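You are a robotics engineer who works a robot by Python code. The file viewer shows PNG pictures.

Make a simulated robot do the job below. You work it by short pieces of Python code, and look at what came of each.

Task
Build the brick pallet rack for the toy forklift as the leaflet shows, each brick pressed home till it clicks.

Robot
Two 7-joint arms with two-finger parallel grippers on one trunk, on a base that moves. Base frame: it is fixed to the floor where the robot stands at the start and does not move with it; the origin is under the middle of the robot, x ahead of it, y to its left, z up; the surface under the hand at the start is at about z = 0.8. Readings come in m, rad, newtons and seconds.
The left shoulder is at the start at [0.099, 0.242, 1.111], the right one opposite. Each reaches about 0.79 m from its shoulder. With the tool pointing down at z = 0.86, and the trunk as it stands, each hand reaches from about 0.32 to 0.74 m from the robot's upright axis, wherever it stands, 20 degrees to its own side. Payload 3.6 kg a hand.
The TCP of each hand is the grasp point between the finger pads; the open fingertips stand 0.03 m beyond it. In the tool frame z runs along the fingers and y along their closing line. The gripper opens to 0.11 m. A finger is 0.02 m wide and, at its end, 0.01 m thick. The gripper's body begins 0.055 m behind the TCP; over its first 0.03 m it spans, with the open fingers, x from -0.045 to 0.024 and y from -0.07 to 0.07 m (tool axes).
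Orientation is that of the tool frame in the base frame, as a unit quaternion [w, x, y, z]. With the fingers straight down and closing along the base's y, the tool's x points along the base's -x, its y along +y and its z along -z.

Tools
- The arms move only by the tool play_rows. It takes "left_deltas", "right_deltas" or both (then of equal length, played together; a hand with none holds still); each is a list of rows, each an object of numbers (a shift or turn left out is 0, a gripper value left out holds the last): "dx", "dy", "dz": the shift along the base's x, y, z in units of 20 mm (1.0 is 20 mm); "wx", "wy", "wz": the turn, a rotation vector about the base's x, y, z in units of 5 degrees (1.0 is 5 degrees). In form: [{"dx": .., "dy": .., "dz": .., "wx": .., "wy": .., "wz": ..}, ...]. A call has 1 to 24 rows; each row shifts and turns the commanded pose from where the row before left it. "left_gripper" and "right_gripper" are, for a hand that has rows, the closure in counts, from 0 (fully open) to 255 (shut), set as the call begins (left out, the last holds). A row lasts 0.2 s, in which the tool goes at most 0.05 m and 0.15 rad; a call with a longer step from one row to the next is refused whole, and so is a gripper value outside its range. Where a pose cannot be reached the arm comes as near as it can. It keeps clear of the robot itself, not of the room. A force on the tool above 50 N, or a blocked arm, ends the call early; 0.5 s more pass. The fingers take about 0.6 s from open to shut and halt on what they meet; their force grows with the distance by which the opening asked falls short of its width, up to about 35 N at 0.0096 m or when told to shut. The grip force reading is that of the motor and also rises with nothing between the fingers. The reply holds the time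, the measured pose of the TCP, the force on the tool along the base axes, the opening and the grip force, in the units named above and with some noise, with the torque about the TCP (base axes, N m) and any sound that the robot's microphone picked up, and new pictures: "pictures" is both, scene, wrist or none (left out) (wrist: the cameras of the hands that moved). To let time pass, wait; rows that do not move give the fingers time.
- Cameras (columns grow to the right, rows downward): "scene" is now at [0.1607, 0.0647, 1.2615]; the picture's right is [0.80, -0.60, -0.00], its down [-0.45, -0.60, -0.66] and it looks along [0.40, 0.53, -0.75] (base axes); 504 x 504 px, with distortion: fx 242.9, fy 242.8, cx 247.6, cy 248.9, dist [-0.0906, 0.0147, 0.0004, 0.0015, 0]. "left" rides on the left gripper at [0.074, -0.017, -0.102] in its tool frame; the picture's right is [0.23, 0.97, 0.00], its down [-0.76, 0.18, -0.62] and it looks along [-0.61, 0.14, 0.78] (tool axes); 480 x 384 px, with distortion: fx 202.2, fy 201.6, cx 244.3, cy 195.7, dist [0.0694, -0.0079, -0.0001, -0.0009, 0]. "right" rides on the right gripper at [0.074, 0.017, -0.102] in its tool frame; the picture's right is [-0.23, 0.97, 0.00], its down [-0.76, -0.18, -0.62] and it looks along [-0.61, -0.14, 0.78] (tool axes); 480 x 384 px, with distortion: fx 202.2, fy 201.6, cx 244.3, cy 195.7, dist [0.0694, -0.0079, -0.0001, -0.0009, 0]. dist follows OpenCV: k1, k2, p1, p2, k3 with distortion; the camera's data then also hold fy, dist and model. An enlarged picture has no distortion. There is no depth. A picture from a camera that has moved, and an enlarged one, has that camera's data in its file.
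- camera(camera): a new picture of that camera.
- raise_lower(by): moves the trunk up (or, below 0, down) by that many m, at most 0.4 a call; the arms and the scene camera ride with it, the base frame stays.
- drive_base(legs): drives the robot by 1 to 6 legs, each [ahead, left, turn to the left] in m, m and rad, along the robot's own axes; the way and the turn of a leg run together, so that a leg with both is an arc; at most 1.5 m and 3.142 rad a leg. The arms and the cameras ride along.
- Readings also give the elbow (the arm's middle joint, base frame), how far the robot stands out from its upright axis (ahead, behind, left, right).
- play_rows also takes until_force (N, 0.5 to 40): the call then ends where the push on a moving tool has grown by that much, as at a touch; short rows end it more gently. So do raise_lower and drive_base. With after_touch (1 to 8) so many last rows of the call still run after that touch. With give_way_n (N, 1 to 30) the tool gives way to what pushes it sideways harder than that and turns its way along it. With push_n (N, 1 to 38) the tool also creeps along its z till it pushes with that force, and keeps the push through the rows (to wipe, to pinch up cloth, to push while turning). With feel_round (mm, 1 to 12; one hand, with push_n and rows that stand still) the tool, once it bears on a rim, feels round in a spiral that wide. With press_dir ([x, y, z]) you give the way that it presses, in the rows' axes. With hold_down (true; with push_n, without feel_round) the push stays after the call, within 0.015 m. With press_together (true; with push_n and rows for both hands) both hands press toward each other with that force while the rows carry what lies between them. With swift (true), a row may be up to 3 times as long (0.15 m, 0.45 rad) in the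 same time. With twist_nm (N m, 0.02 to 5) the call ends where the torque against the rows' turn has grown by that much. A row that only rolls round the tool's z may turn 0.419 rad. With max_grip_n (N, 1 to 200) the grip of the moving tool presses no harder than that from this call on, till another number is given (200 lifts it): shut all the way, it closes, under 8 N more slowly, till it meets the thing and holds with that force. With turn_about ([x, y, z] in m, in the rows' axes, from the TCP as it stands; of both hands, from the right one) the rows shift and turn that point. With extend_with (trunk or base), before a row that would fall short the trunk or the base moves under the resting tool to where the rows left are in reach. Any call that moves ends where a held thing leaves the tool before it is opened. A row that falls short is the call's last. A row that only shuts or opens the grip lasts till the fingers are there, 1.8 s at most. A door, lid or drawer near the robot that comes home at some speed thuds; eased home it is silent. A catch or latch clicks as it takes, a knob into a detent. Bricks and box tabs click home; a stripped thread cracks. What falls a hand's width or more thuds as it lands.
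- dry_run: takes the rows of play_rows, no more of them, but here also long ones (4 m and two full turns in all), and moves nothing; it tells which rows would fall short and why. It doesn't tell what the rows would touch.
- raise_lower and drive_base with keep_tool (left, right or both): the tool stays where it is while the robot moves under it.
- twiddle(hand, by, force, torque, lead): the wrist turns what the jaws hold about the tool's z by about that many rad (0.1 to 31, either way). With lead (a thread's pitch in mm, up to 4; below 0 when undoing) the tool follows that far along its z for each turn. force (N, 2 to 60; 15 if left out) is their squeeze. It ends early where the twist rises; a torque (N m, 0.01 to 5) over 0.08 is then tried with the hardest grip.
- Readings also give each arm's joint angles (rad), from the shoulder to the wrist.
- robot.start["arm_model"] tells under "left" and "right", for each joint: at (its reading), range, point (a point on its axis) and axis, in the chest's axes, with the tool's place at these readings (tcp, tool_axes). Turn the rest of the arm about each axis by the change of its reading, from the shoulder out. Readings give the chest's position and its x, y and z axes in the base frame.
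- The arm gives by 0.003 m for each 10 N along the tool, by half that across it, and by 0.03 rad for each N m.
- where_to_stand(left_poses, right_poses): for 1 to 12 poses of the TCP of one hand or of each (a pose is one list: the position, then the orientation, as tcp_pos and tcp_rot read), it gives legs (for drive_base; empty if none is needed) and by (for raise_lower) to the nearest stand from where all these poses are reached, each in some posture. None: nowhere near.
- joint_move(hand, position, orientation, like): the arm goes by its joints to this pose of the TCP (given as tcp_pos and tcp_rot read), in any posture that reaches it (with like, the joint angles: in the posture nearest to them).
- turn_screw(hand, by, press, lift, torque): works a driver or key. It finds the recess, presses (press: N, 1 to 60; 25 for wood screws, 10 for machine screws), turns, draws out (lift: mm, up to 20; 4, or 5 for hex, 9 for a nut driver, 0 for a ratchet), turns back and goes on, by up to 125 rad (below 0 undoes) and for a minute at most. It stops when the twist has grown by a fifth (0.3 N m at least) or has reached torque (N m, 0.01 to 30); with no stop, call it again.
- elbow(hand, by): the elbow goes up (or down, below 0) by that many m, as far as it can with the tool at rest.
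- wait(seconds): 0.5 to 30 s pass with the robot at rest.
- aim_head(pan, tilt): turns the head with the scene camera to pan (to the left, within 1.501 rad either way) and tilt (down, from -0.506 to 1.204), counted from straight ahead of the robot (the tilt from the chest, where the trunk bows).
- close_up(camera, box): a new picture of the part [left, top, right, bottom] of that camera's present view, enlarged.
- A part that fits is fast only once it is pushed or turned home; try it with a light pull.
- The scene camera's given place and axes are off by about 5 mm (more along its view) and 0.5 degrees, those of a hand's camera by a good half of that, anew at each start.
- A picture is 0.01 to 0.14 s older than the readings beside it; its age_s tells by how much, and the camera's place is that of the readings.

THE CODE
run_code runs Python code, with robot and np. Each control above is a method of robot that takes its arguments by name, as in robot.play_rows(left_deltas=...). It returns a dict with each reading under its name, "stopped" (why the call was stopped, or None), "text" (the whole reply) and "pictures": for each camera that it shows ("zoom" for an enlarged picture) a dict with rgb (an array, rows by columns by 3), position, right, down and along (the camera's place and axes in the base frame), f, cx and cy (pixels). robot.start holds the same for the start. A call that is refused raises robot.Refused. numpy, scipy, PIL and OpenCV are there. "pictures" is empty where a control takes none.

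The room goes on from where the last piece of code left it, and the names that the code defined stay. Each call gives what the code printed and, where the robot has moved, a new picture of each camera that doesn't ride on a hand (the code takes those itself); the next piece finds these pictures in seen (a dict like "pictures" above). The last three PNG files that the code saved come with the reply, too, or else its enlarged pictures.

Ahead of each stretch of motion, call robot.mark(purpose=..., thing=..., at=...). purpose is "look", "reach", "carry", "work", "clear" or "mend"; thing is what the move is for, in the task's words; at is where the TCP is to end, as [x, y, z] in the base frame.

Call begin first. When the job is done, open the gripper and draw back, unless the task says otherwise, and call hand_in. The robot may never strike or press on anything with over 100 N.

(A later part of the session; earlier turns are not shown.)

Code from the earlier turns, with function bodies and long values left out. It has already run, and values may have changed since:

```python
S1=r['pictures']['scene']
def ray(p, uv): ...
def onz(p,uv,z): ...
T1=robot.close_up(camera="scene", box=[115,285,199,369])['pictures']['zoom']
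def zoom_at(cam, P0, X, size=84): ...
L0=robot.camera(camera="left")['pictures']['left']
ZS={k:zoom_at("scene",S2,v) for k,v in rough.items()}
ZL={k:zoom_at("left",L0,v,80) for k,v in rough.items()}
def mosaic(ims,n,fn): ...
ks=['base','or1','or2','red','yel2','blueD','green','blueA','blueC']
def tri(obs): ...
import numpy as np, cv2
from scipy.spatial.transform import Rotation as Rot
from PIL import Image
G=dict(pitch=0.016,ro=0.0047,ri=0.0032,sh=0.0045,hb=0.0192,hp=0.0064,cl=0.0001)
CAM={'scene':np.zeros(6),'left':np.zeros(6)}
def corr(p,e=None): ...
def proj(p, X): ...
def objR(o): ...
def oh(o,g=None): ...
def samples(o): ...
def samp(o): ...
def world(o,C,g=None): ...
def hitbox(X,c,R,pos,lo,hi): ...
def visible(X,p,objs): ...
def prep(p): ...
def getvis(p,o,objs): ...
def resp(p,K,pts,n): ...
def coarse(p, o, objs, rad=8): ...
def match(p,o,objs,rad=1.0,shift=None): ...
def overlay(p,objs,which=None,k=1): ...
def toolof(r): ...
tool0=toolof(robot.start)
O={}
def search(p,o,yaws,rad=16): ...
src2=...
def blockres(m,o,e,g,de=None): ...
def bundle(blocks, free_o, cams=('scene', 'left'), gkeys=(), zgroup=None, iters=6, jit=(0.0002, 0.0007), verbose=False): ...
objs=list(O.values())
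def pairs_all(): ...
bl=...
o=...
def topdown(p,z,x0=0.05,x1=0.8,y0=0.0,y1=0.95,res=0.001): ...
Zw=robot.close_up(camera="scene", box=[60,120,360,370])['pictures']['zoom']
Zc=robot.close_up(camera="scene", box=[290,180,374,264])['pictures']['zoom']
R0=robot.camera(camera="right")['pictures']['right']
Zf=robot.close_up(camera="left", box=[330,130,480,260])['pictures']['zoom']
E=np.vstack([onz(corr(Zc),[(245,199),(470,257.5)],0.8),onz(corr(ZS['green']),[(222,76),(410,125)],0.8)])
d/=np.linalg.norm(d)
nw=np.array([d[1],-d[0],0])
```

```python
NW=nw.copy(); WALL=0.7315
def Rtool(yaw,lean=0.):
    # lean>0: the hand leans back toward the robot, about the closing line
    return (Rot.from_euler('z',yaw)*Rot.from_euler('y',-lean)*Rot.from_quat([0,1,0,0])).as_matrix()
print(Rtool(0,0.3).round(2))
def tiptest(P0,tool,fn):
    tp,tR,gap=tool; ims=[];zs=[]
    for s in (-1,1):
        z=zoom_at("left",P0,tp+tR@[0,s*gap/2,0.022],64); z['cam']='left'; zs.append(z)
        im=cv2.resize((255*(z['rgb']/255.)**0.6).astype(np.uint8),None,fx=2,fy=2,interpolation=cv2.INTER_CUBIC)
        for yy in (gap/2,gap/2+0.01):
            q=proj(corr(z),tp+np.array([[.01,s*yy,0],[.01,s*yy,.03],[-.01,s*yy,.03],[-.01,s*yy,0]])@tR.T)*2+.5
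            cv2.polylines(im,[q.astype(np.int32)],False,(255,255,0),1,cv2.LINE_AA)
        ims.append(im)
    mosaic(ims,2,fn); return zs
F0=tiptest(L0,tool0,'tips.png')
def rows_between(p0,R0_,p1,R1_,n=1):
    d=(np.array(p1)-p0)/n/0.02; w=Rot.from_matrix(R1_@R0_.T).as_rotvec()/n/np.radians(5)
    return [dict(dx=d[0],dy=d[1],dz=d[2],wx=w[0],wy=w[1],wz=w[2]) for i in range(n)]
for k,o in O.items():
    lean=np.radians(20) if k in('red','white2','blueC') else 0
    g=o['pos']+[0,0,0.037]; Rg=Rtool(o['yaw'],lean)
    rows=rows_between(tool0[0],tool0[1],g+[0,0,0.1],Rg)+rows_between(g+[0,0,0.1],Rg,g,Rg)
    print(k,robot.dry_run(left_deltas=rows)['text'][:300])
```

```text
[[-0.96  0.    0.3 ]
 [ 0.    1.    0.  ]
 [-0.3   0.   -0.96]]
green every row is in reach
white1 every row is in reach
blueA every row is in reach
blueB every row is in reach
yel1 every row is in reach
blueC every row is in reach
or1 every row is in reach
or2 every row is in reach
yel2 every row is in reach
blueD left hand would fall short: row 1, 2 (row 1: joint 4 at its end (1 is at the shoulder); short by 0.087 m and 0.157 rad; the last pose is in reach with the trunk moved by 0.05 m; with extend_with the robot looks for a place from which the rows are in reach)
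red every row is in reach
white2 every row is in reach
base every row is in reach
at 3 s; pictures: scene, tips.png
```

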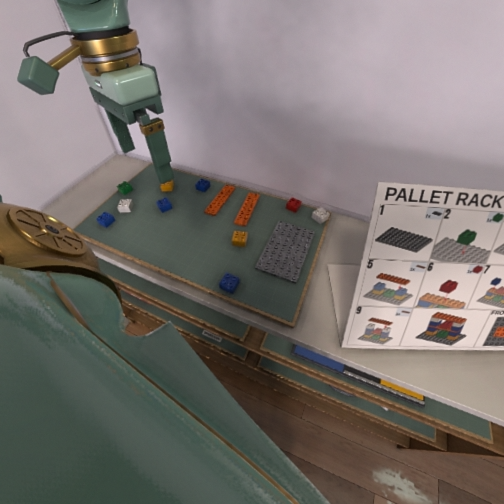

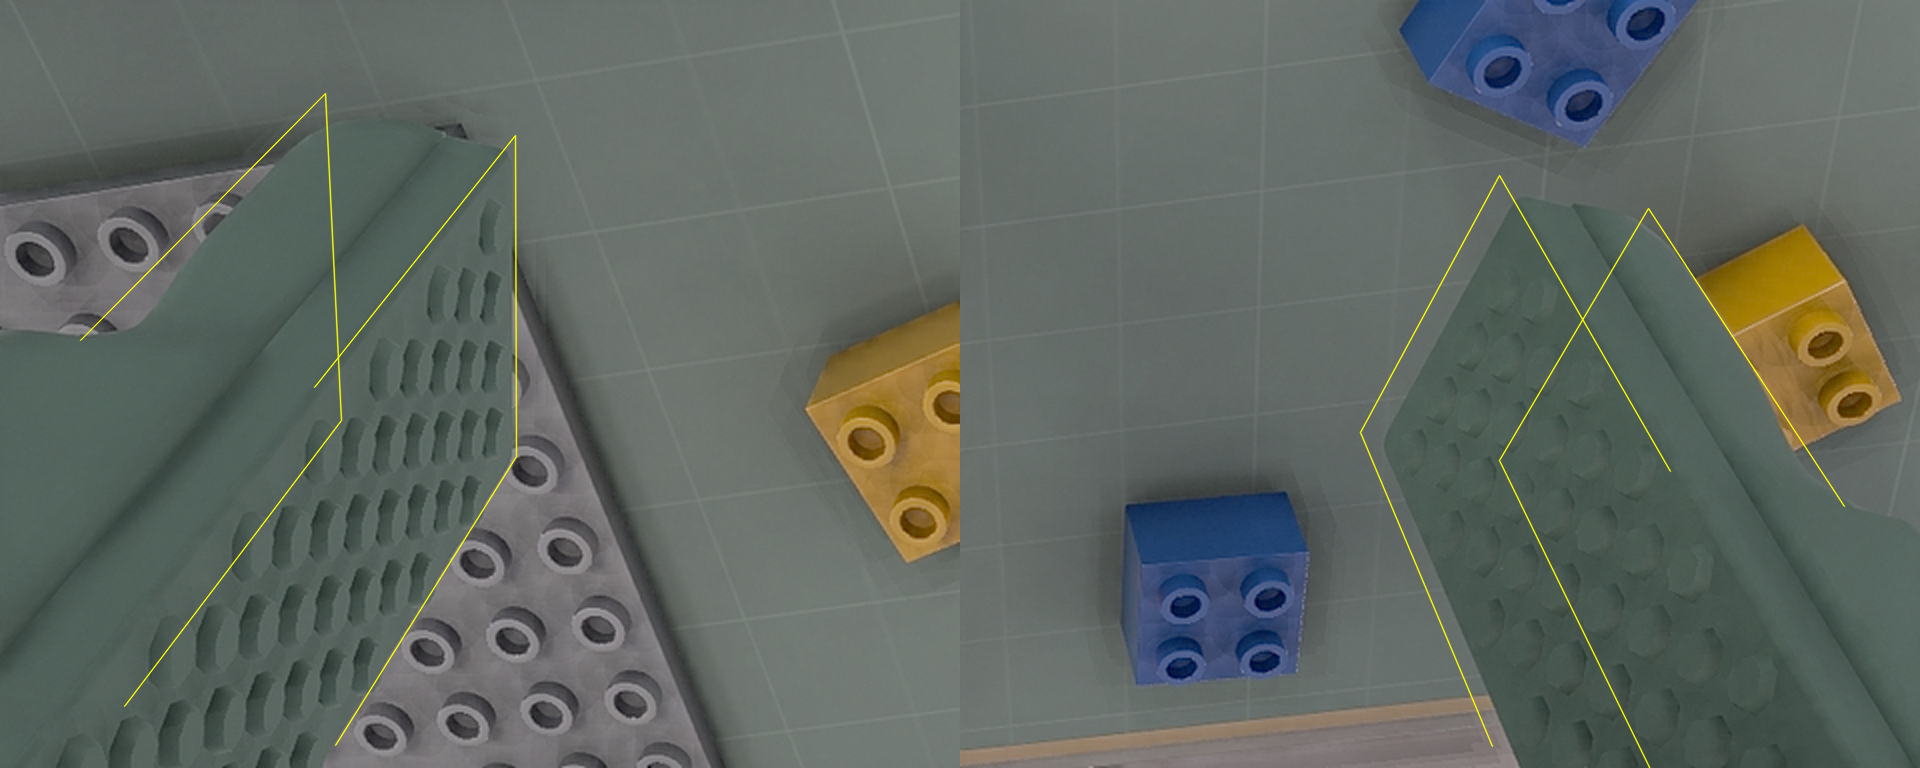

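```python
src2=src2.replace("        for key,i in idx.items():\n            cur=","""        if 'left' in cams:
            for p,X,uv,sg in TIPS:
                f=lambda e:(proj(corr(p,e),X)[0]-uv)/sg
                r=f(CAM['left']);J=np.stack([(f(CAM['left']+np.eye(6)[i]*1e-6)-r)/1e-6 for i in range(6)],1);ids=[idx[('left',i)] for i in range(6)]
                H[np.ix_(ids,ids)]+=J.T@J;b[ids]+=J.T@r
        for key,i in idx.items():
            cur=""")
exec(src2)
tp,tR,gap=tool0
TIPS=[(F0[0],tp+tR@[.01,-gap/2,.03],np.array([513,148])/2,4),(F0[0],tp+tR@[-.01,-gap/2,.03],np.array([515,462])/2,3),
      (F0[1],tp+tR@[.01,gap/2,.03],np.array([1520-960,194])/2,4),(F0[1],tp+tR@[-.01,gap/2,.03],np.array([1382-960,440])/2,3)]
BL=[(match(p,o,objs,0.7),o) for p,o in pairs_all()]; BL=[b for b in BL if b[0]]
G['pitch']=0.016
bundle(BL,[(o,'xyw') for o in objs],zgroup=objs,gkeys=('ro','ri','sh','hb','hp','cl'),verbose=True)
for p,X,uv,sg in TIPS: print(proj(corr(p),X)[0]-uv)
for k,o in O.items(): print(k,o['pos'].round(4),np.degrees(o['yaw']).round(1))
def quat(R): q=Rot.from_matrix(R).as_quat(); return [q[3],q[0],q[1],q[2]]
poses=[]
for k in ('green','blueA','yel1','blueC','blueD','red','white2','base'):
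    o=O[k];lean=np.radians(20) if k in('red','white2','blueC') else 0
    poses.append([*(o['pos']+[0,0,0.037]),*quat(Rtool(o['yaw'],lean))])
poses.append([*(O['blueD']['pos']+[0,0,0.10]),*quat(Rtool(O['blueD']['yaw']))])
b=O['base'];u=np.array([np.cos(b['yaw']),np.sin(b['yaw']),0])
poses.append([*(b['pos']-0.048*u+[0,0,0.16]),*quat(Rtool(b['yaw']))])
poses.append([*(b['pos']+[0,0,0.18]),*quat(Rtool(b['yaw']))])
poses=[[float(x) for x in p] for p in poses]
print(robot.where_to_stand(left_poses=poses)['text'])
for p in poses[-3:]:
    R=Rot.from_quat([*p[4:],p[3]]).as_matrix()
    print(robot.dry_run(left_deltas=rows_between(tool0[0],tool0[1],p[:3],R))['text'])
```

```text
n 7257 med res 0.18
scene [ 8.69 -3.39 -7.47 -1.87 -0.65 -2.63] sd [0.47 0.54 0.56 0.7  1.14 1.05]
left [-1.03 -0.67  3.84 -2.14 -1.64 -4.27] sd [0.26 0.27 0.51 1.1  1.16 1.18]
{'pitch': 16.0, 'ro': np.float64(4.605), 'ri': np.float64(2.88), 'sh': np.float64(4.189), 'hb': np.float64(18.63), 'hp': np.float64(5.894), 'cl': np.float64(0.209)}
z sd 0.0006238856839777758
jit {'s2': [0.0, -0.1, 0.0, 0.2, 0.1, 0.2], 'l0': [-0.0, -0.0, -0.0, -0.0, -0.1, -0.1], 's1': [-0.0, 0.1, -0.0, -0.3, -0.1, -0.2]}
[ 1.6086911  -2.88990572]
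[0.94213317 1.94388021]
[ 0.416603   -4.24051311]
[-1.61660929  2.27914822]
green [0.3136 0.7269 0.8111] 6.6
white1 [0.2779 0.6479 0.8111] 48.0
blueA [0.2135 0.6364 0.8111] 17.0
blueB [0.3589 0.5716 0.8111] -9.3
yel1 [0.4127 0.6431 0.8111] 49.6
blueC [0.4892 0.5657 0.8111] 19.5
or1 [0.4891 0.4852 0.8111] 22.1
or2 [0.5181 0.4049 0.8111] 28.0
yel2 [0.4243 0.3352 0.8111] 36.8
blueD [0.3252 0.2608 0.8111] 19.5
red [0.6138 0.322  0.8111] 12.7
white2 [0.6332 0.2463 0.8111] -6.6
base [0.4857 0.2388 0.8111] 21.9
legs: [[0.0, 0.15, 0.0]]
by: 0.0
left hand would fall short: row 1 (row 1: joint 4 at its end (1 is at the shoulder); short by 0.124 m and 0.192 rad; the last pose is in reach with the trunk moved by 0.05 m; with extend_with the robot looks for a place from which the rows are in reach)
every row is in reach
every row is in reach
at 3 s; pictures: scene
```

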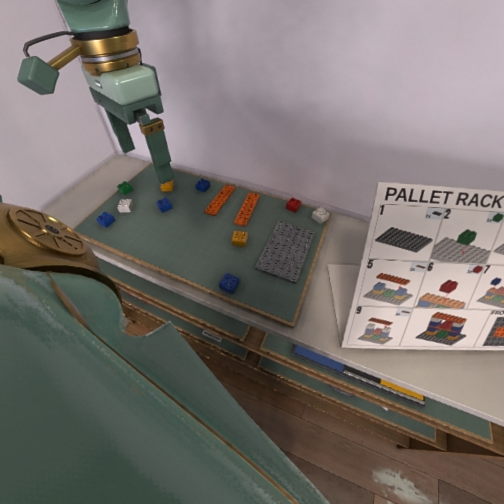

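```python
src3=r'''
STATE={'r':robot.start}
LOG=[]
def cur(): return toolof(STATE['r'])
def show(r):
    t=toolof(r); e=Rot.from_matrix(t[1]@Rot.from_quat([0,1,0,0]).as_matrix().T).as_euler('ZYX',degrees=True)
    print('t',r['clock'],'tcp',t[0].round(4),'ypr',e.round(2),'F',r['left_contact_force'],'M',r['left_moment'],'gap',t[2],'gf',r['left_grasp_force'],'stop',r['stopped'])
    known=('clock','left_','right_','trunk travel','robot x','stands out','chest ','head pan')
    for l in r['text'].split('\n'):
        if not l.startswith(known): print('   >',l)
def play(rows,quiet=False,**kw):
    r=robot.play_rows(left_deltas=rows,**kw); STATE['r']=r; LOG.append(r['text'])
    if not quiet: show(r)
    return r
def counts(gap): return int(round(255*(1-gap/0.11)))
def path(ctrl,R1,R0=None,vmax=0.04,wmax=0.12,rot=(0.0,1.0),nmin=2):
    # smooth B-spline through the control polygon, eased in and out
    from scipy.interpolate import BSpline
    c=np.array(ctrl,float);k=min(3,len(c)-1) if len(c)<5 else 2
    kn=np.r_[[0]*k,np.linspace(0,1,len(c)-k+1),[1]*k]; P=BSpline(kn,c,k)(np.linspace(0,1,600))
    s=np.r_[0,np.cumsum(np.linalg.norm(np.diff(P,axis=0),axis=1))]; L=s[-1]
    R0=cur()[1] if R0 is None else R0
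    w=Rot.from_matrix(R1@R0.T).as_rotvec()
    for n in range(nmin,25):
        t=(np.arange(n)+.5)/n; v=np.minimum(1,np.sin(np.pi*t)*1.35); f=np.r_[0,np.cumsum(v)/v.sum()]
        Q=np.stack([np.interp(f*L,s,P[:,i]) for i in range(3)],1) if L>1e-9 else np.repeat(c[:1],n+1,0)
        g=np.clip((f-rot[0])/(rot[1]-rot[0]),0,1)
        dq=np.diff(Q,axis=0);dw=np.diff(g)[:,None]*w
        acc=np.linalg.norm(np.diff(np.vstack([[0,0,0],dq,[0,0,0]]),axis=0),axis=1).max()
        if np.linalg.norm(dq,axis=1).max()<=vmax and np.linalg.norm(dw,axis=1).max()<=wmax and acc<=0.022: break
    dq/=0.02;dw/=np.radians(5)
    return [dict(dx=float(a[0]),dy=float(a[1]),dz=float(a[2]),wx=float(b[0]),wy=float(b[1]),wz=float(b[2])) for a,b in zip(dq,dw)],Q
def mark(p,t,at): robot.mark(purpose=p,thing=t,at=[round(float(x),4) for x in at])
UP=np.array([0,0,1.])
NG=[0]
def shoot(targets,cam='left',size=80):
    # pictures standing still; targets: list of 3-D points
    r=robot.camera(camera=cam);P=r['pictures'][cam];P['cam']=cam;NG[0]+=1;tool=cur()
    P['grp']=f'{cam[0]}{NG[0]+10}';P['tool']=tool;out=[]
    for X in targets:
        sz=size
        if isinstance(X,tuple): X,sz=X
        q=proj(corr(P),X)[0];h,w=P['rgb'].shape[:2];sw,sh=(sz*1.25,sz) if cam=='left' else (sz,sz)
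        x0=int(round(min(max(q[0]-sw/2,0),w-sw)));y0=int(round(min(max(q[1]-sh/2,0),h-sh)))
        z=robot.close_up(camera=cam,box=[x0,y0,int(x0+sw),int(y0+sh)])['pictures']['zoom']
        z['cam']=cam;z['grp']=P['grp'];z['tool']=tool;out.append(z)
    return P,out
'''
exec(src3)
o=O['green'];p0=cur()[0];tgt=o['pos']+UP*(0.037+0.04)
rows,Q=path([p0,p0+[0.02,0.2,-0.03],tgt+UP*0.09,tgt],Rtool(o['yaw']))
print(len(rows),robot.dry_run(left_deltas=rows)['text'])
mark('reach','green brick',o['pos']+UP*0.037)
r=play(rows,left_gripper=counts(0.056));print(tgt)
P,Z=shoot([O[k]['pos']+UP*0.012 for k in('green','white1','yel1','blueB','blueA')])
mosaic([P['rgb']]+[overlay(z,objs) for z in Z],3,'a.png')
```

```text
14 every row is in reach
t 6.7 tcp [0.3123 0.726  0.8882] ypr [ 6.65  0.01 -0.23] F [0.1, 0.2, 0.5] M [-0.01, -0.01, -0.02] gap 0.0562 gf 0.1 stop None
   > left joints allow a turn about the tool's z of: [2.967, -3.316]
[0.31355837 0.72685936 0.88808318]
at 7 s; pictures: scene, a.png
```

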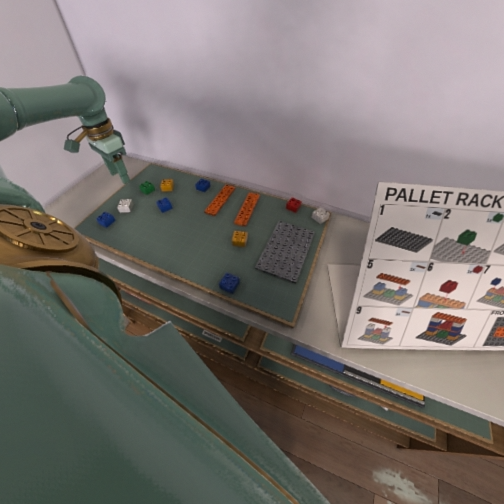

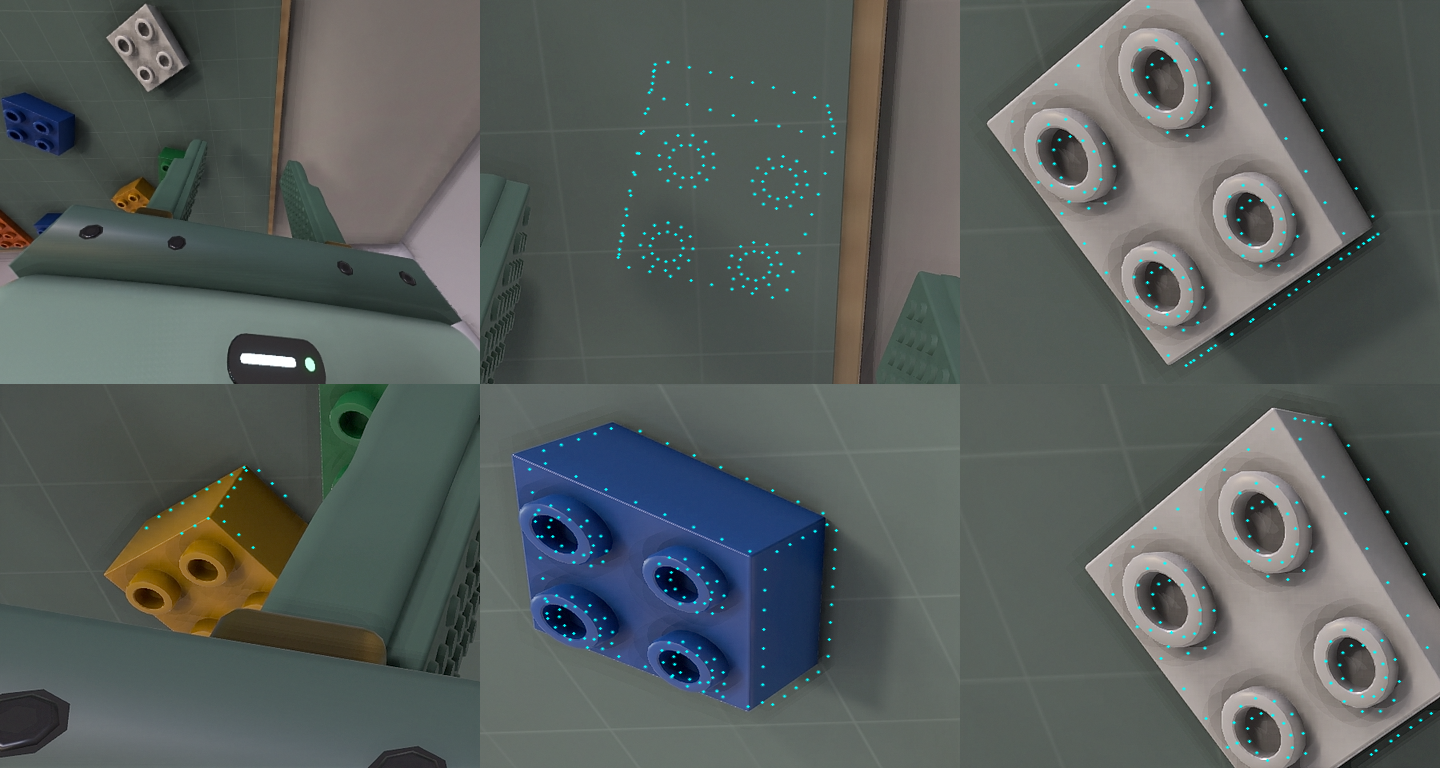

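```python
print(LOG[-1])
old={k:(o['pos'].copy(),o['yaw']) for k,o in O.items()}
X=onz(corr(dict(seen['scene'],cam='scene')),(146,187),0.825)[0];print(X);O['green']['pos'][:2]=X[:2]
PS,ZS2=shoot([o['pos']+UP*0.012 for o in O.values()],'scene',84);ZS2=dict(zip(O,ZS2))
search(ZS2['green'],O['green'],np.radians(np.arange(-25,66,3)),16)
for rad in(1.5,0.8):
    bl=[(match(ZS2[k],o,objs,rad),o) for k,o in O.items()]
    bundle(bl,[(o,'xyw') for o in objs],cams=(),jit=None,verbose=True)
for k,o in O.items(): print(k,o['pos'].round(4),np.degrees(o['yaw']).round(1),'moved',((o['pos']-old[k][0])*1000).round(1),np.degrees(o['yaw']-old[k][1]).round(1))
mosaic([overlay(ZS2[k],objs) for k in('green','base')],2,'a.png')
```

```text
clock: 6.7
left_tcp_pos: [0.3123, 0.726, 0.8882]
left_tcp_rot: [0.0, -0.058, 0.998, -0.002]
left_contact_force: [0.1, 0.2, 0.5]
left_moment: [-0.01, -0.01, -0.02]
left_finger_gap: 0.0562
left_grasp_force: 0.1
left_joint angles: [0.906, 1.754, -1.035, 1.185, 2.302, -1.562, 0.012]
left_elbow: [0.0913, 0.5514, 1.1457]
right_tcp_pos: [0.5442, -0.3564, 1.1283]
right_tcp_rot: [-0.001, 0.0, 1.0, -0.001]
right_contact_force: [0.5, 1.0, 0.6]
right_moment: [-0.01, -0.03, 0.02]
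right_finger_gap: 0.1099
right_grasp_force: 0.1
right_joint angles: [2.166, 0.873, -1.468, 1.356, -2.524, 2.663, 2.557]
right_elbow: [0.3025, -0.4603, 1.1957]
left joints allow a turn about the tool's z of: [2.967, -3.316]
trunk travel left (down, up): [-0.228, 0.535]
robot x, y, heading: [-0.0013, -0.0007, -0.004]
stands out: [0.601, 0.27, 0.784, 0.528]
chest position: [0.0793, 0.0002, 1.1137]
chest axes: [[0.9755, 0.0, -0.2199], [0.0, 1.0, -0.0001], [0.2199, 0.0001, 0.9755]]
head pan, tilt: [0.798, 0.901]
[0.35994955 0.67601667 0.825     ]
n 3624 med res 0.201
n 3649 med res 0.213
green [0.3622 0.6765 0.8111] 7.1 moved [ 48.7 -50.3   0. ] 0.5
white1 [0.2775 0.6477 0.8111] 48.1 moved [-0.3 -0.2  0. ] 0.1
blueA [0.2132 0.6361 0.8111] 17.1 moved [-0.3 -0.3  0. ] 0.1
blueB [0.3586 0.5714 0.8111] -9.2 moved [-0.3 -0.2  0. ] 0.1
yel1 [0.4124 0.6429 0.8111] 49.4 moved [-0.3 -0.2  0. ] -0.2
blueC [0.4889 0.5654 0.8111] 19.8 moved [-0.3 -0.3  0. ] 0.2
or1 [0.4888 0.4852 0.8111] 22.1 moved [-0.3  0.   0. ] 0.0
or2 [0.5178 0.4048 0.8111] 28.0 moved [-0.3 -0.1  0. ] 0.0
yel2 [0.424  0.3352 0.8111] 37.0 moved [-0.2 -0.   0. ] 0.2
blueD [0.325  0.2607 0.8111] 19.5 moved [-0.2 -0.1  0. ] 0.0
red [0.6134 0.3219 0.8111] 12.6 moved [-0.4 -0.1  0. ] -0.0
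white2 [0.6329 0.2461 0.8111] -6.3 moved [-0.3 -0.2  0. ] 0.2
base [0.4854 0.2385 0.8111] 21.9 moved [-0.3 -0.2  0. ] -0.0
at 7 s; pictures: a.png
```

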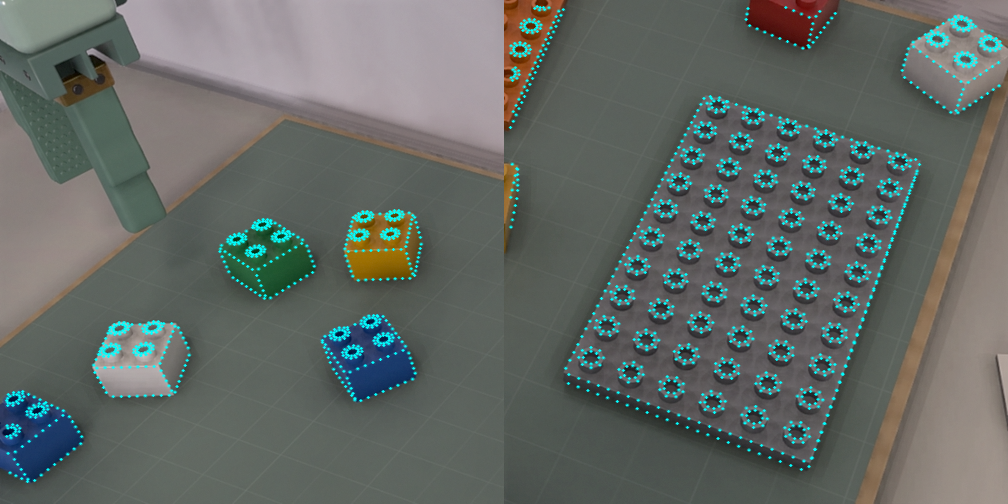

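```python
gold=dict(O['green'],pos=old['green'][0],yaw=old['green'][1],name='gold')
BL=[(m,gold if o is O['green'] else o) for m,o in BL]
def grab(p,o,objs_,cr=4,rad=0.8):
    c=coarse(p,o,objs_,cr)
    return None if c is None else match(p,o,objs_,rad,c[0])
for z,k in zip(Z,('green','white1','yel1','blueB','blueA')):
    if k in('white1','blueB'): BL.append((grab(z,O[k],objs),O[k]))
BL+=[(match(ZS2[k],o,objs,0.7),o) for k,o in O.items()]
allo=objs+[gold]
bundle(BL,[(o,'xyw') for o in allo],zgroup=allo,gkeys=('ro','ri','sh','hb','hp','cl'),verbose=True,iters=3)
o=O['green'];print(o['pos'],np.degrees(o['yaw']))
p0=cur()[0];tgt=o['pos']+UP*(0.037+0.03)
rows,Q=path([p0,(p0+tgt)/2+UP*0.005,tgt],Rtool(o['yaw']))
mark('reach','green brick',o['pos']+UP*0.037)
r=play(rows);print(tgt)
P,Z=shoot([O[k]['pos']+UP*0.012 for k in('green','blueB','yel1','blueC','or1')])
mosaic([P['rgb']]+[overlay(z,objs) for z in Z],3,'a.png')
```

```text
n 11210 med res 0.196
scene [ 8.71 -4.22 -7.75 -1.75 -0.82 -3.83] sd [0.39 0.44 0.52 0.57 0.67 0.69]
left [-1.25 -0.86  3.83 -3.27 -0.29 -5.28] sd [0.23 0.25 0.5  0.88 0.75 0.81]
{'pitch': 16.0, 'ro': np.float64(4.606), 'ri': np.float64(2.877), 'sh': np.float64(4.198), 'hb': np.float64(18.621), 'hp': np.float64(5.859), 'cl': np.float64(0.23)}
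z sd 0.0005348177905782864
jit {'s2': [0.0, 0.0, -0.1, 0.1, 0.2, 0.0], 'l0': [-0.1, 0.1, -0.4, -0.2, -0.7, -0.5], 's1': [-0.1, 0.0, -0.1, -0.0, -0.5, 0.1], 'l11': [0.1, -0.1, 0.4, 0.2, 0.7, 0.3], 's12': [0.0, -0.1, 0.1, -0.0, 0.3, -0.1]}
[0.36213135 0.67591461 0.81215359] 7.145412945054155
t 7.9 tcp [0.363  0.6771 0.8782] ypr [7.11 0.21 0.24] F [-0.4, -0.3, -0.1] M [0.02, -0.02, -0.02] gap 0.0562 gf 0.1 stop None
   > left joints allow a turn about the tool's z of: [3.316, -2.793]
[0.36213135 0.67591461 0.87915359]
at 8 s; pictures: scene, a.png
```

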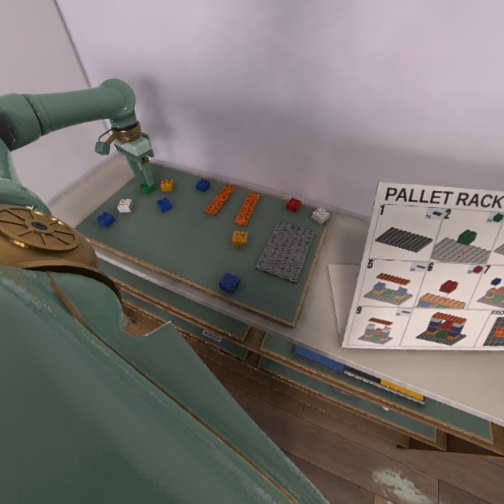

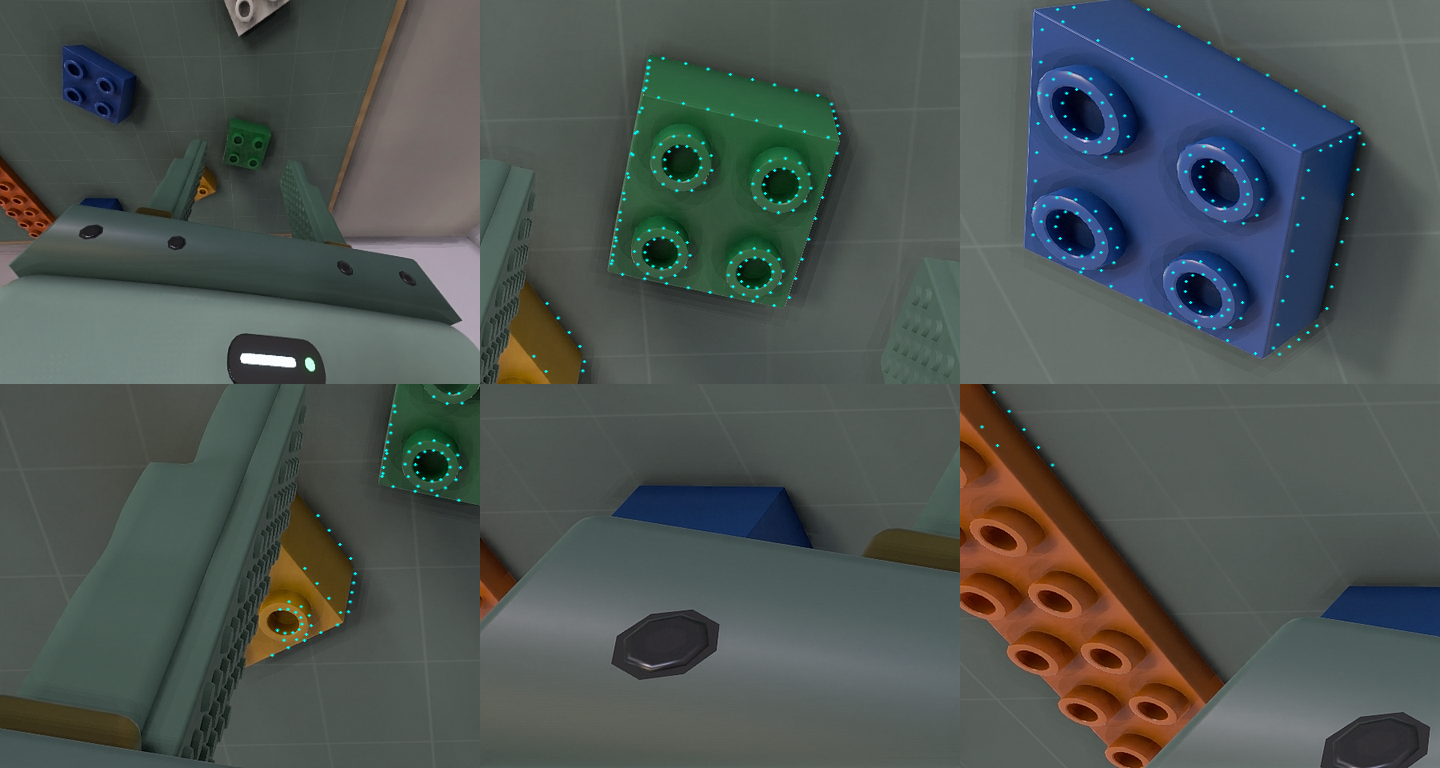

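```python
for z,k in zip(Z,('green','blueB')): BL.append((grab(z,O[k],objs),O[k]))
bundle(BL,[(o,'xyw') for o in allo],zgroup=allo,gkeys=('ro','ri','sh','hb','hp','cl'),verbose=True,iters=3)
o=O['green'];print(o['pos'],np.degrees(o['yaw']))
print(robot.camera(camera='left')['text'])
def toolfromcam(p):
    s=robot.start['pictures']['left'];Rs=np.stack([s['right'],s['down'],s['along']],1)
    Rct=tool0[1].T@Rs;pct=tool0[1].T@(s['position']-tool0[0])
    R=np.stack([p['right'],p['down'],p['along']],1)@Rct.T;U,_,V=np.linalg.svd(R);R=U@V
    return p['position']-R@pct,R
print([toolfromcam(z)[0].round(4) for z in [P]+Z])
CMD=[np.array([0.31355837,0.72685936,0.88808318])+(tgt-np.array([0.3123,0.726,0.8882])),Rtool(np.radians(7.1))]
print(CMD[0])
g=o['pos']+UP*0.037
rows,Q=path([cur()[0],g],Rtool(o['yaw']),vmax=0.015)
r=play(rows);print(g)
r=play([{}],left_gripper=255)
P,Z=shoot([(o['pos']+UP*0.012,96)])
mosaic([P['rgb']]+[overlay(z,objs) for z in Z],2,'a.png')
```

```text
n 11525 med res 0.203
scene [ 8.71 -4.29 -7.87 -1.67 -0.7  -3.89] sd [0.38 0.42 0.52 0.56 0.64 0.66]
left [-1.24 -0.9   3.9  -3.55 -0.41 -5.32] sd [0.22 0.25 0.5  0.84 0.73 0.75]
{'pitch': 16.0, 'ro': np.float64(4.606), 'ri': np.float64(2.885), 'sh': np.float64(4.188), 'hb': np.float64(18.647), 'hp': np.float64(5.879), 'cl': np.float64(0.244)}
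z sd 0.0005159947084027522
jit {'s2': [0.0, 0.0, -0.1, 0.0, 0.3, -0.0], 'l0': [-0.2, 0.1, -0.5, -0.2, -0.7, -0.6], 's1': [-0.1, 0.0, -0.1, 0.0, -0.5, 0.1], 'l11': [-0.1, -0.1, 0.2, 0.3, 0.1, 0.1], 's12': [0.0, -0.0, 0.1, -0.1, 0.3, -0.1], 'l13': [0.3, -0.0, 0.3, -0.2, 0.6, 0.3]}
[0.36211923 0.67591283 0.81239892] 6.98725561257381
taken
[array([0.3628, 0.6759, 0.881 ]), array([0.3628, 0.6759, 0.881 ]), array([0.3628, 0.6759, 0.881 ]), array([0.3628, 0.6759, 0.881 ]), array([0.3628, 0.6759, 0.881 ]), array([0.3628, 0.6759, 0.881 ])]
[0.36338972 0.67677397 0.87903677]
t 8.8 tcp [0.3617 0.6758 0.85  ] ypr [ 7.11  0.01 -0.23] F [-0.4, -0.1, -0.5] M [0.01, -0.02, -0.04] gap 0.0562 gf 0.1 stop None
   > left joints allow a turn about the tool's z of: [3.142, -2.793]
[0.36211923 0.67591283 0.84939892]
t 9.8 tcp [0.3622 0.6753 0.8505] ypr [ 7.22 -0.23 -0.01] F [-0.8, -0.2, -0.7] M [0.02, -0.01, -0.01] gap 0.0301 gf 34.8 stop None
   > left joints allow a turn about the tool's z of: [3.142, -2.793]
at 10 s; pictures: scene, a.png
```

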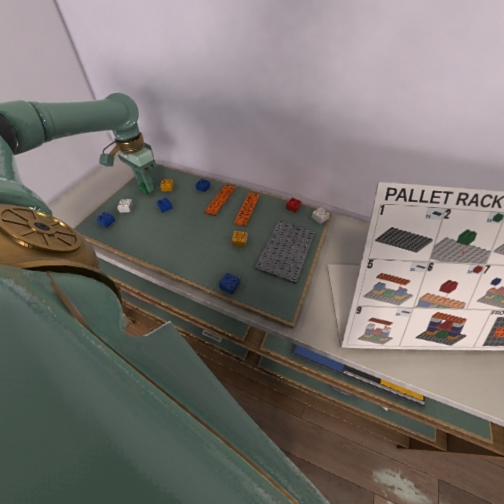

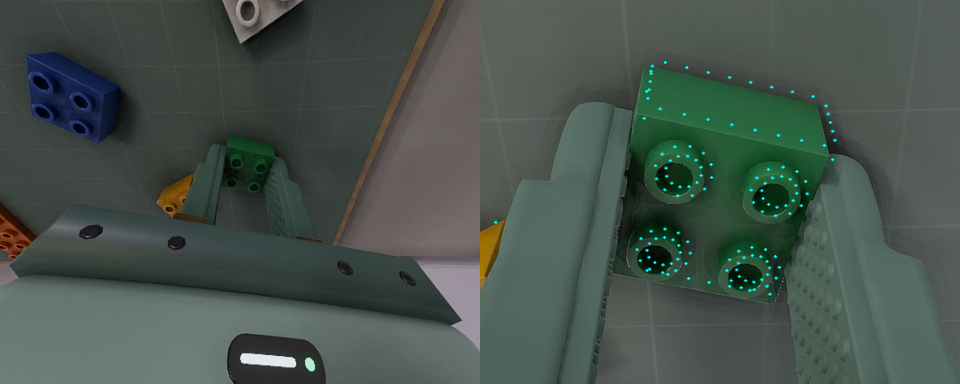

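```python
print(toolfromcam(P)[0].round(4),Rot.from_matrix(toolfromcam(P)[1]@Rtool(0).T).as_euler('ZYX',degrees=True).round(2),P['age_s'],Z[0]['age_s'])
def fit(o,pics,dofs='xyzw',others=(),cr=3,rads=(0.8,0.5)):
    ob=[o]+list(others)
    for i,rad in enumerate(rads):
        bl=[((grab(p,o,ob,cr,rad) if i==0 and cr else match(p,o,ob,rad)),o) for p in pics];bl=[b for b in bl if b[0]]
        if not bl: return None
        res=bundle(bl,[(o,dofs)],cams=(),jit=None,iters=5)[1]
    return round(float(res),2),sum(len(b[0]['uv']) for b in bl)
def intool(o,p):
    tp,tR=toolfromcam(p); return tR.T@(o['pos']-tp), tR.T@objR(o)
for dofs in('xyzw','xyzwab'):
    h=dict(o);print(fit(h,Z,dofs),h['pos'].round(4),np.degrees(h['yaw']).round(2),np.degrees(h.get('tilt',0)).round(2),(intool(h,P)[0]*1000).round(2))
mosaic([overlay(Z[0],[h],k=2)],1,'a.png')
```

```text
[0.3611 0.6743 0.853 ] [ 7.08 -0.37  0.09] 0.029 0.029
(0.37, 132) [0.3624 0.6744 0.8152] 7.07 0.0 [-1.07 -0.1  37.75]
(0.34, 132) [0.3625 0.6743 0.8154] 6.9 [-0.36 -0.29] [-1.11 -0.24 37.64]
at 10 s; pictures: a.png
```

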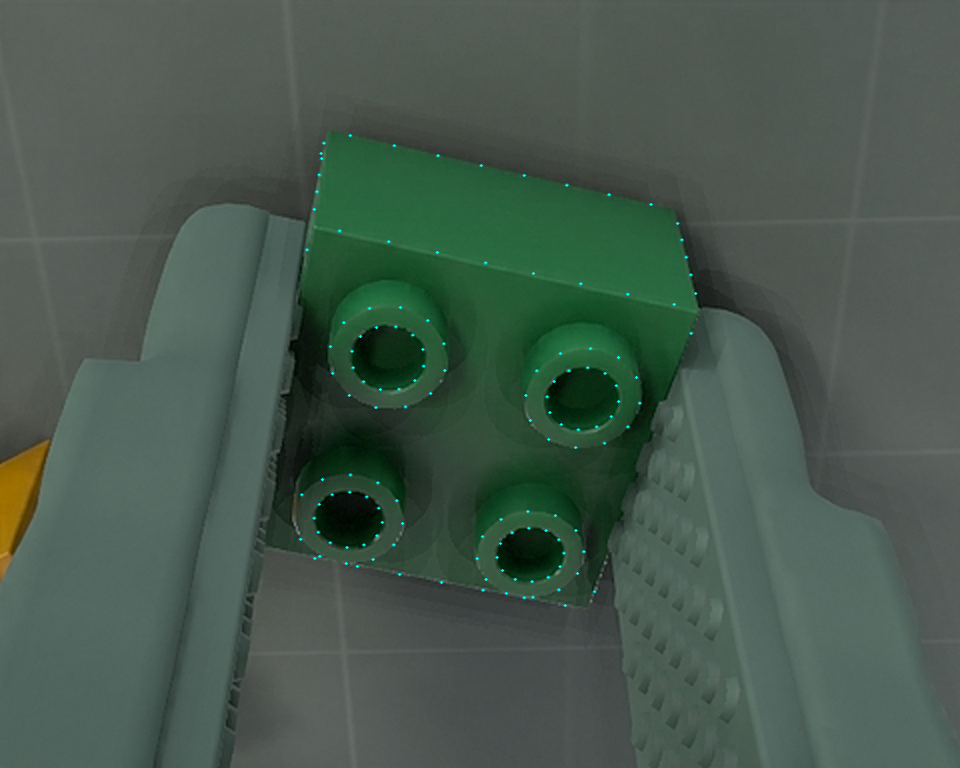

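```python
r=robot.wait(seconds=0.5);STATE['r']=r;show(r)
for i in range(3):
    p=robot.camera(camera='left')['pictures']['left'];print(p['position'],toolfromcam(p)[0].round(4),cur()[1].T@(p['position']-cur()[0]))
print(robot.start['pictures']['left']['position'],L0['position'],ZL['green']['position'])
PS,zz=shoot([O['green']['pos']+UP*0.012],'scene',84)
h2=dict(o);print(fit(h2,zz,'xyw'),h2['pos'].round(4));print(fit(h2,zz,'xyzw'),h2['pos'].round(4))
print(r['chest position'],r['left_joint angles'])
mosaic([overlay(zz[0],[o],k=2)],1,'a.png')
```

```text
t 10.3 tcp [0.3621 0.6751 0.8503] ypr [ 7.22 -0.23 -0.01] F [0.6, -0.5, -0.4] M [0.0, -0.01, -0.01] gap 0.0301 gf 34.5 stop None
[0.2908 0.6485 0.9542] [0.3611 0.6742 0.8529] [ 0.07366363 -0.01744899 -0.10419051]
[0.2908 0.6485 0.9542] [0.3611 0.6742 0.8529] [ 0.07366363 -0.01744899 -0.10419051]
[0.2908 0.6485 0.9542] [0.3611 0.6742 0.8529] [ 0.07366363 -0.01744899 -0.10419051]
[0.2144 0.3746 1.1952] [0.2144 0.3746 1.1952] [0.2144 0.3746 1.1952]
(0.17, 59) [0.3635 0.6774 0.8124]
(0.18, 50) [0.364  0.6793 0.8111]
[0.0793, 0.0002, 1.1137] [0.859, 1.656, -0.972, 1.314, 2.164, -1.501, 0.216]
at 10 s; pictures: scene, a.png
```

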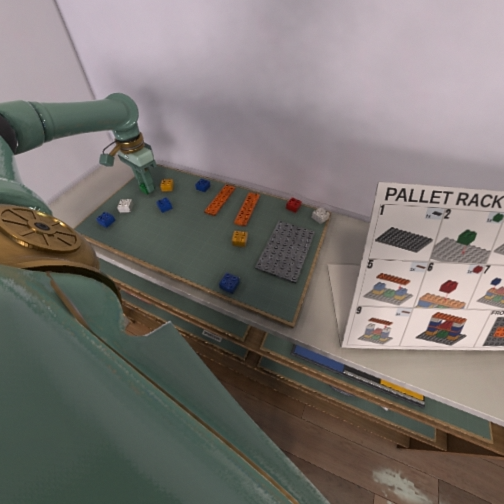

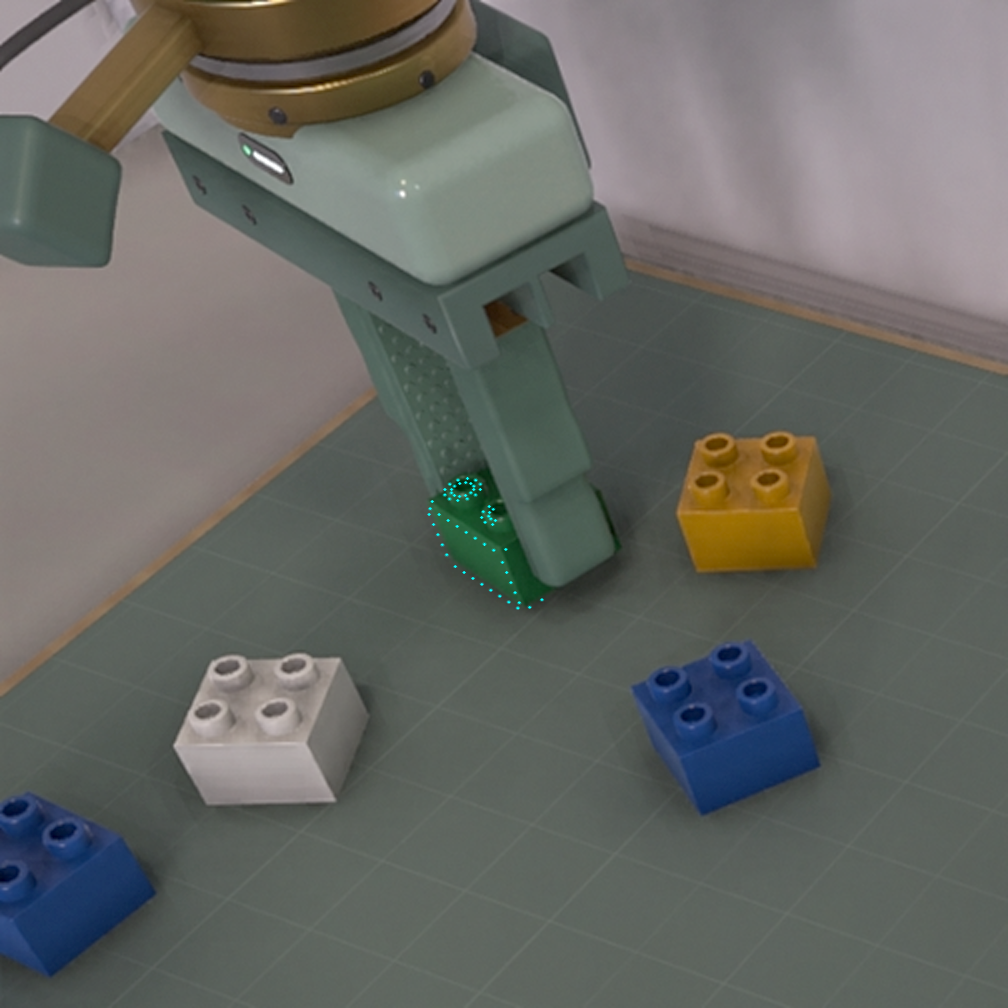

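```python
P2,Z2=shoot([(O[k]['pos']+UP*0.012,110) for k in('blueB','white1')])
for z,k in zip(Z2,('blueB','white1')):
    t=dict(O[k]);print(k,fit(t,[z],'xyzw',cr=5),((t['pos']-O[k]['pos'])*1000).round(2))
CMD=[np.array([0.3625,0.6756,0.8502]),Rtool(np.radians(7.0))]
_play=play
def play(rows,quiet=False,**kw):
    r=_play(rows,quiet,**kw)
    if r['stopped'] or any(k in kw for k in('push_n','give_way_n')):
        CMD[0],CMD[1]=cur()[0].copy(),cur()[1].copy()
    else:
        for q in rows:
            CMD[0]=CMD[0]+0.02*np.array([q.get(k,0) for k in('dx','dy','dz')])
            CMD[1]=Rot.from_rotvec(np.radians(5)*np.array([q.get(k,0) for k in('wx','wy','wz')])).as_matrix()@CMD[1]
    return r
HELD=dict(o=O['green'],p=intool(h,P)[0],R=intool(dict(h,tilt=(0,0)),P)[1])
def slot(i,z):
    b=O['base'];return b['pos']+objR(b)@[i*0.016,0,0]+UP*z
b=O['base'];Rp=Rtool(b['yaw'])
seat=slot(0,G['hp']);tgt=seat+UP*0.022-Rp@HELD['p']
p0=CMD[0]
rows,Q=path([p0,p0+UP*0.085,tgt+UP*0.07,tgt],Rp,CMD[1],rot=(0.08,0.9))
print(len(rows),robot.dry_run(left_deltas=rows)['text'],Q[:4].round(3))
mark('carry','green brick',seat-Rp@HELD['p'])
r=play(rows);print(tgt)
P,Z=shoot([(cur()[0]+cur()[1]@[0,0,0.025],96),slot(-3.5,0.01),slot(-2,0.01)+objR(b)@[0,0.03,0],slot(-2,0.01)+objR(b)@[0,-0.03,0]])
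print(toolfromcam(P)[0]-cur()[0])
mosaic([P['rgb']]+[overlay(z,[b]) for z in Z],3,'a.png')
```

```text
blueB (0.31, 156) [-0.09 -0.37  0.11]
white1 (0.37, 33) [-0.17  0.04 -0.48]
17 every row is in reach [[0.362 0.676 0.85 ]
 [0.363 0.675 0.855]
 [0.364 0.669 0.867]
 [0.369 0.652 0.882]]
t 14.2 tcp [0.4838 0.2362 0.8779] ypr [21.56 -0.23 -0.04] F [0.4, 0.0, 0.9] M [0.01, -0.02, 0.02] gap 0.0301 gf 34.6 stop None
   > left joints allow a turn about the tool's z of: [5.411, -0.873]
[0.48469331 0.23861283 0.8779226 ]
[0.00057907 0.00031243 0.00229765]
at 14 s; pictures: scene, a.png
```

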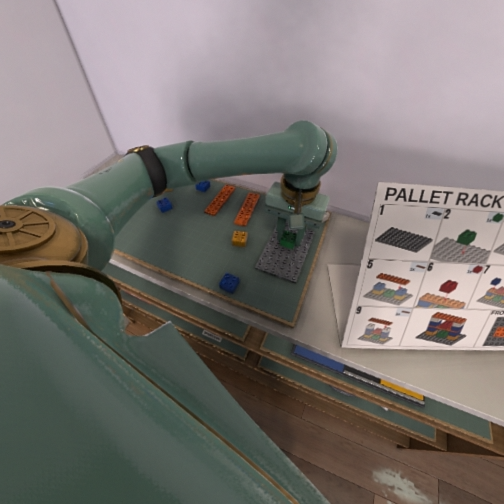

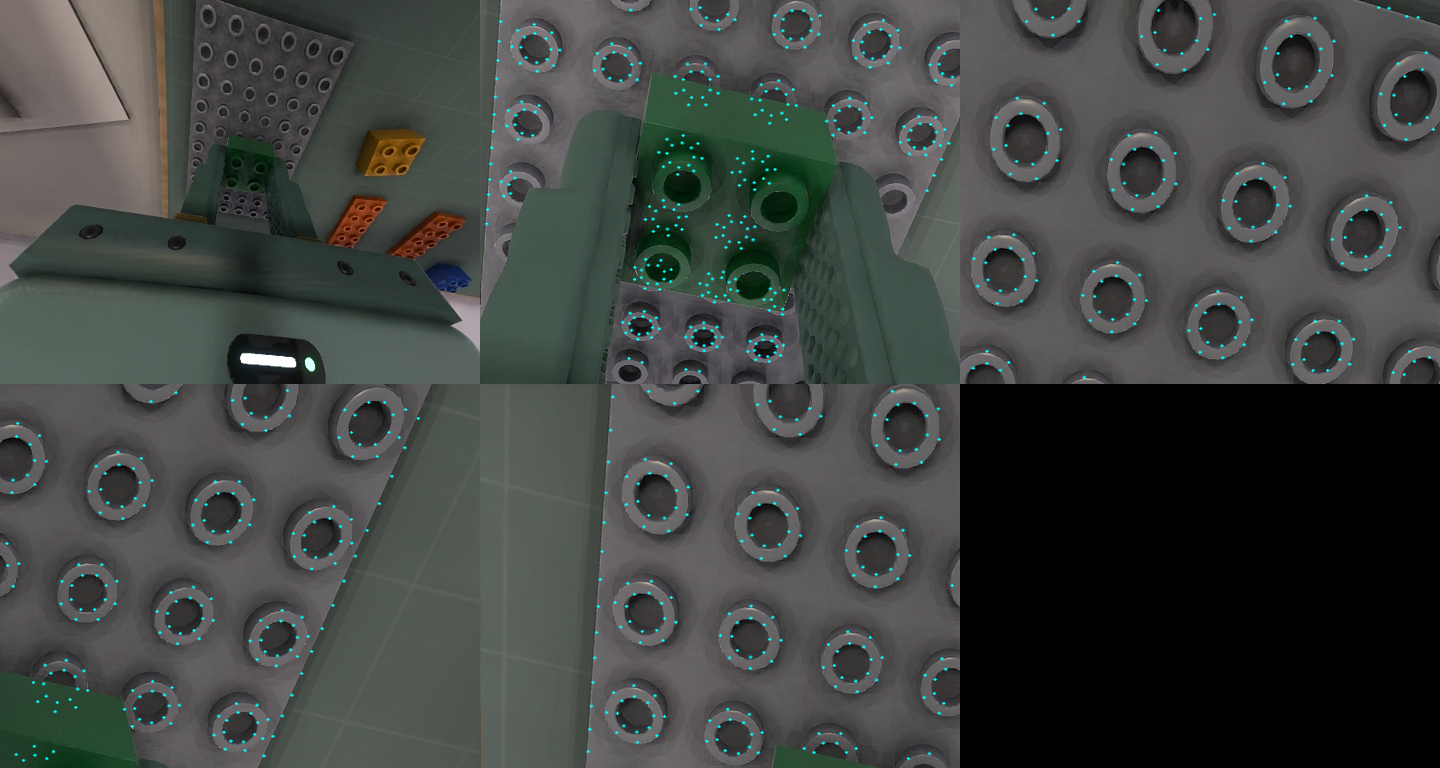

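```python
def heldat(p):
    tp,tR=toolfromcam(p);R=tR@HELD['R'];h=dict(HELD['o']);h['pos']=tp+tR@HELD['p']
    h['yaw']=np.arctan2(R[1,0],R[0,0]);h['tilt']=list((Rot.from_euler('z',-h['yaw'])*Rot.from_matrix(R)).as_rotvec()[:2]);return h
h=heldat(P);b2=dict(b)
for hb in(0.01865,0.0192):
    G['hb']=hb
    h=heldat(P);print(fit(h,Z[:1],'xyzwab'),h['pos'].round(4),np.degrees(h['yaw']).round(2),np.degrees(h['tilt']).round(2),(intool(h,P)[0]*1000).round(2))
bl=[(match(Z[0],h,[h],0.8),h)];G0=dict(G);h3=dict(h);bundle([(bl[0][0],h3)],[(h3,'xyzwab')],cams=(),jit=None,gkeys=('hb','sh','cl','ro','ri'),verbose=True);print(h3['pos']);G.update(G0)
G['hb']=0.0192;G['hp']=0.0064
for o in allo: o['pos']=np.array([*o['pos'][:2],0.8119])
b2=dict(b)
for dofs in('xyzw','xyzwab'):
    print(fit(b2,Z,dofs,[h]),b2['pos'].round(4),np.degrees(b2['yaw']).round(2),np.degrees(b2.get('tilt',0)).round(2),b['pos'].round(4))
d=b2['pos']+UP*G['hp']-h['pos'];print('delta',(d*1000).round(2),np.degrees(b2['yaw']-h['yaw']))
mosaic([overlay(Z[0],[b2,h],k=2)],1,'a.png')
```

```text
(0.39, 130) [0.4858 0.2371 0.842 ] 21.8 [-0.07 -0.  ] [-1.32e+00  3.00e-02  3.82e+01]
(0.37, 130) [0.4861 0.2372 0.8412] 21.77 [-0.09 -0.37] [-1.6   0.05 38.97]
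n 128 med res 0.236
{'pitch': 16.0, 'ro': np.float64(4.603), 'ri': np.float64(2.967), 'sh': np.float64(4.092), 'hb': np.float64(19.234), 'hp': np.float64(5.879), 'cl': np.float64(0.371)}
[0.48579047 0.2370108  0.84164114]
(0.33, 771) [0.4861 0.2387 0.812 ] 22.05 0.0 [0.4858 0.2388 0.8119]
(0.32, 770) [0.4861 0.2387 0.812 ] 22.03 [-0.16 -0.09] [0.4858 0.2388 0.8119]
delta [ 2.000e-02  1.520e+00 -2.281e+01] 0.25963666845436706
at 14 s; pictures: a.png
```

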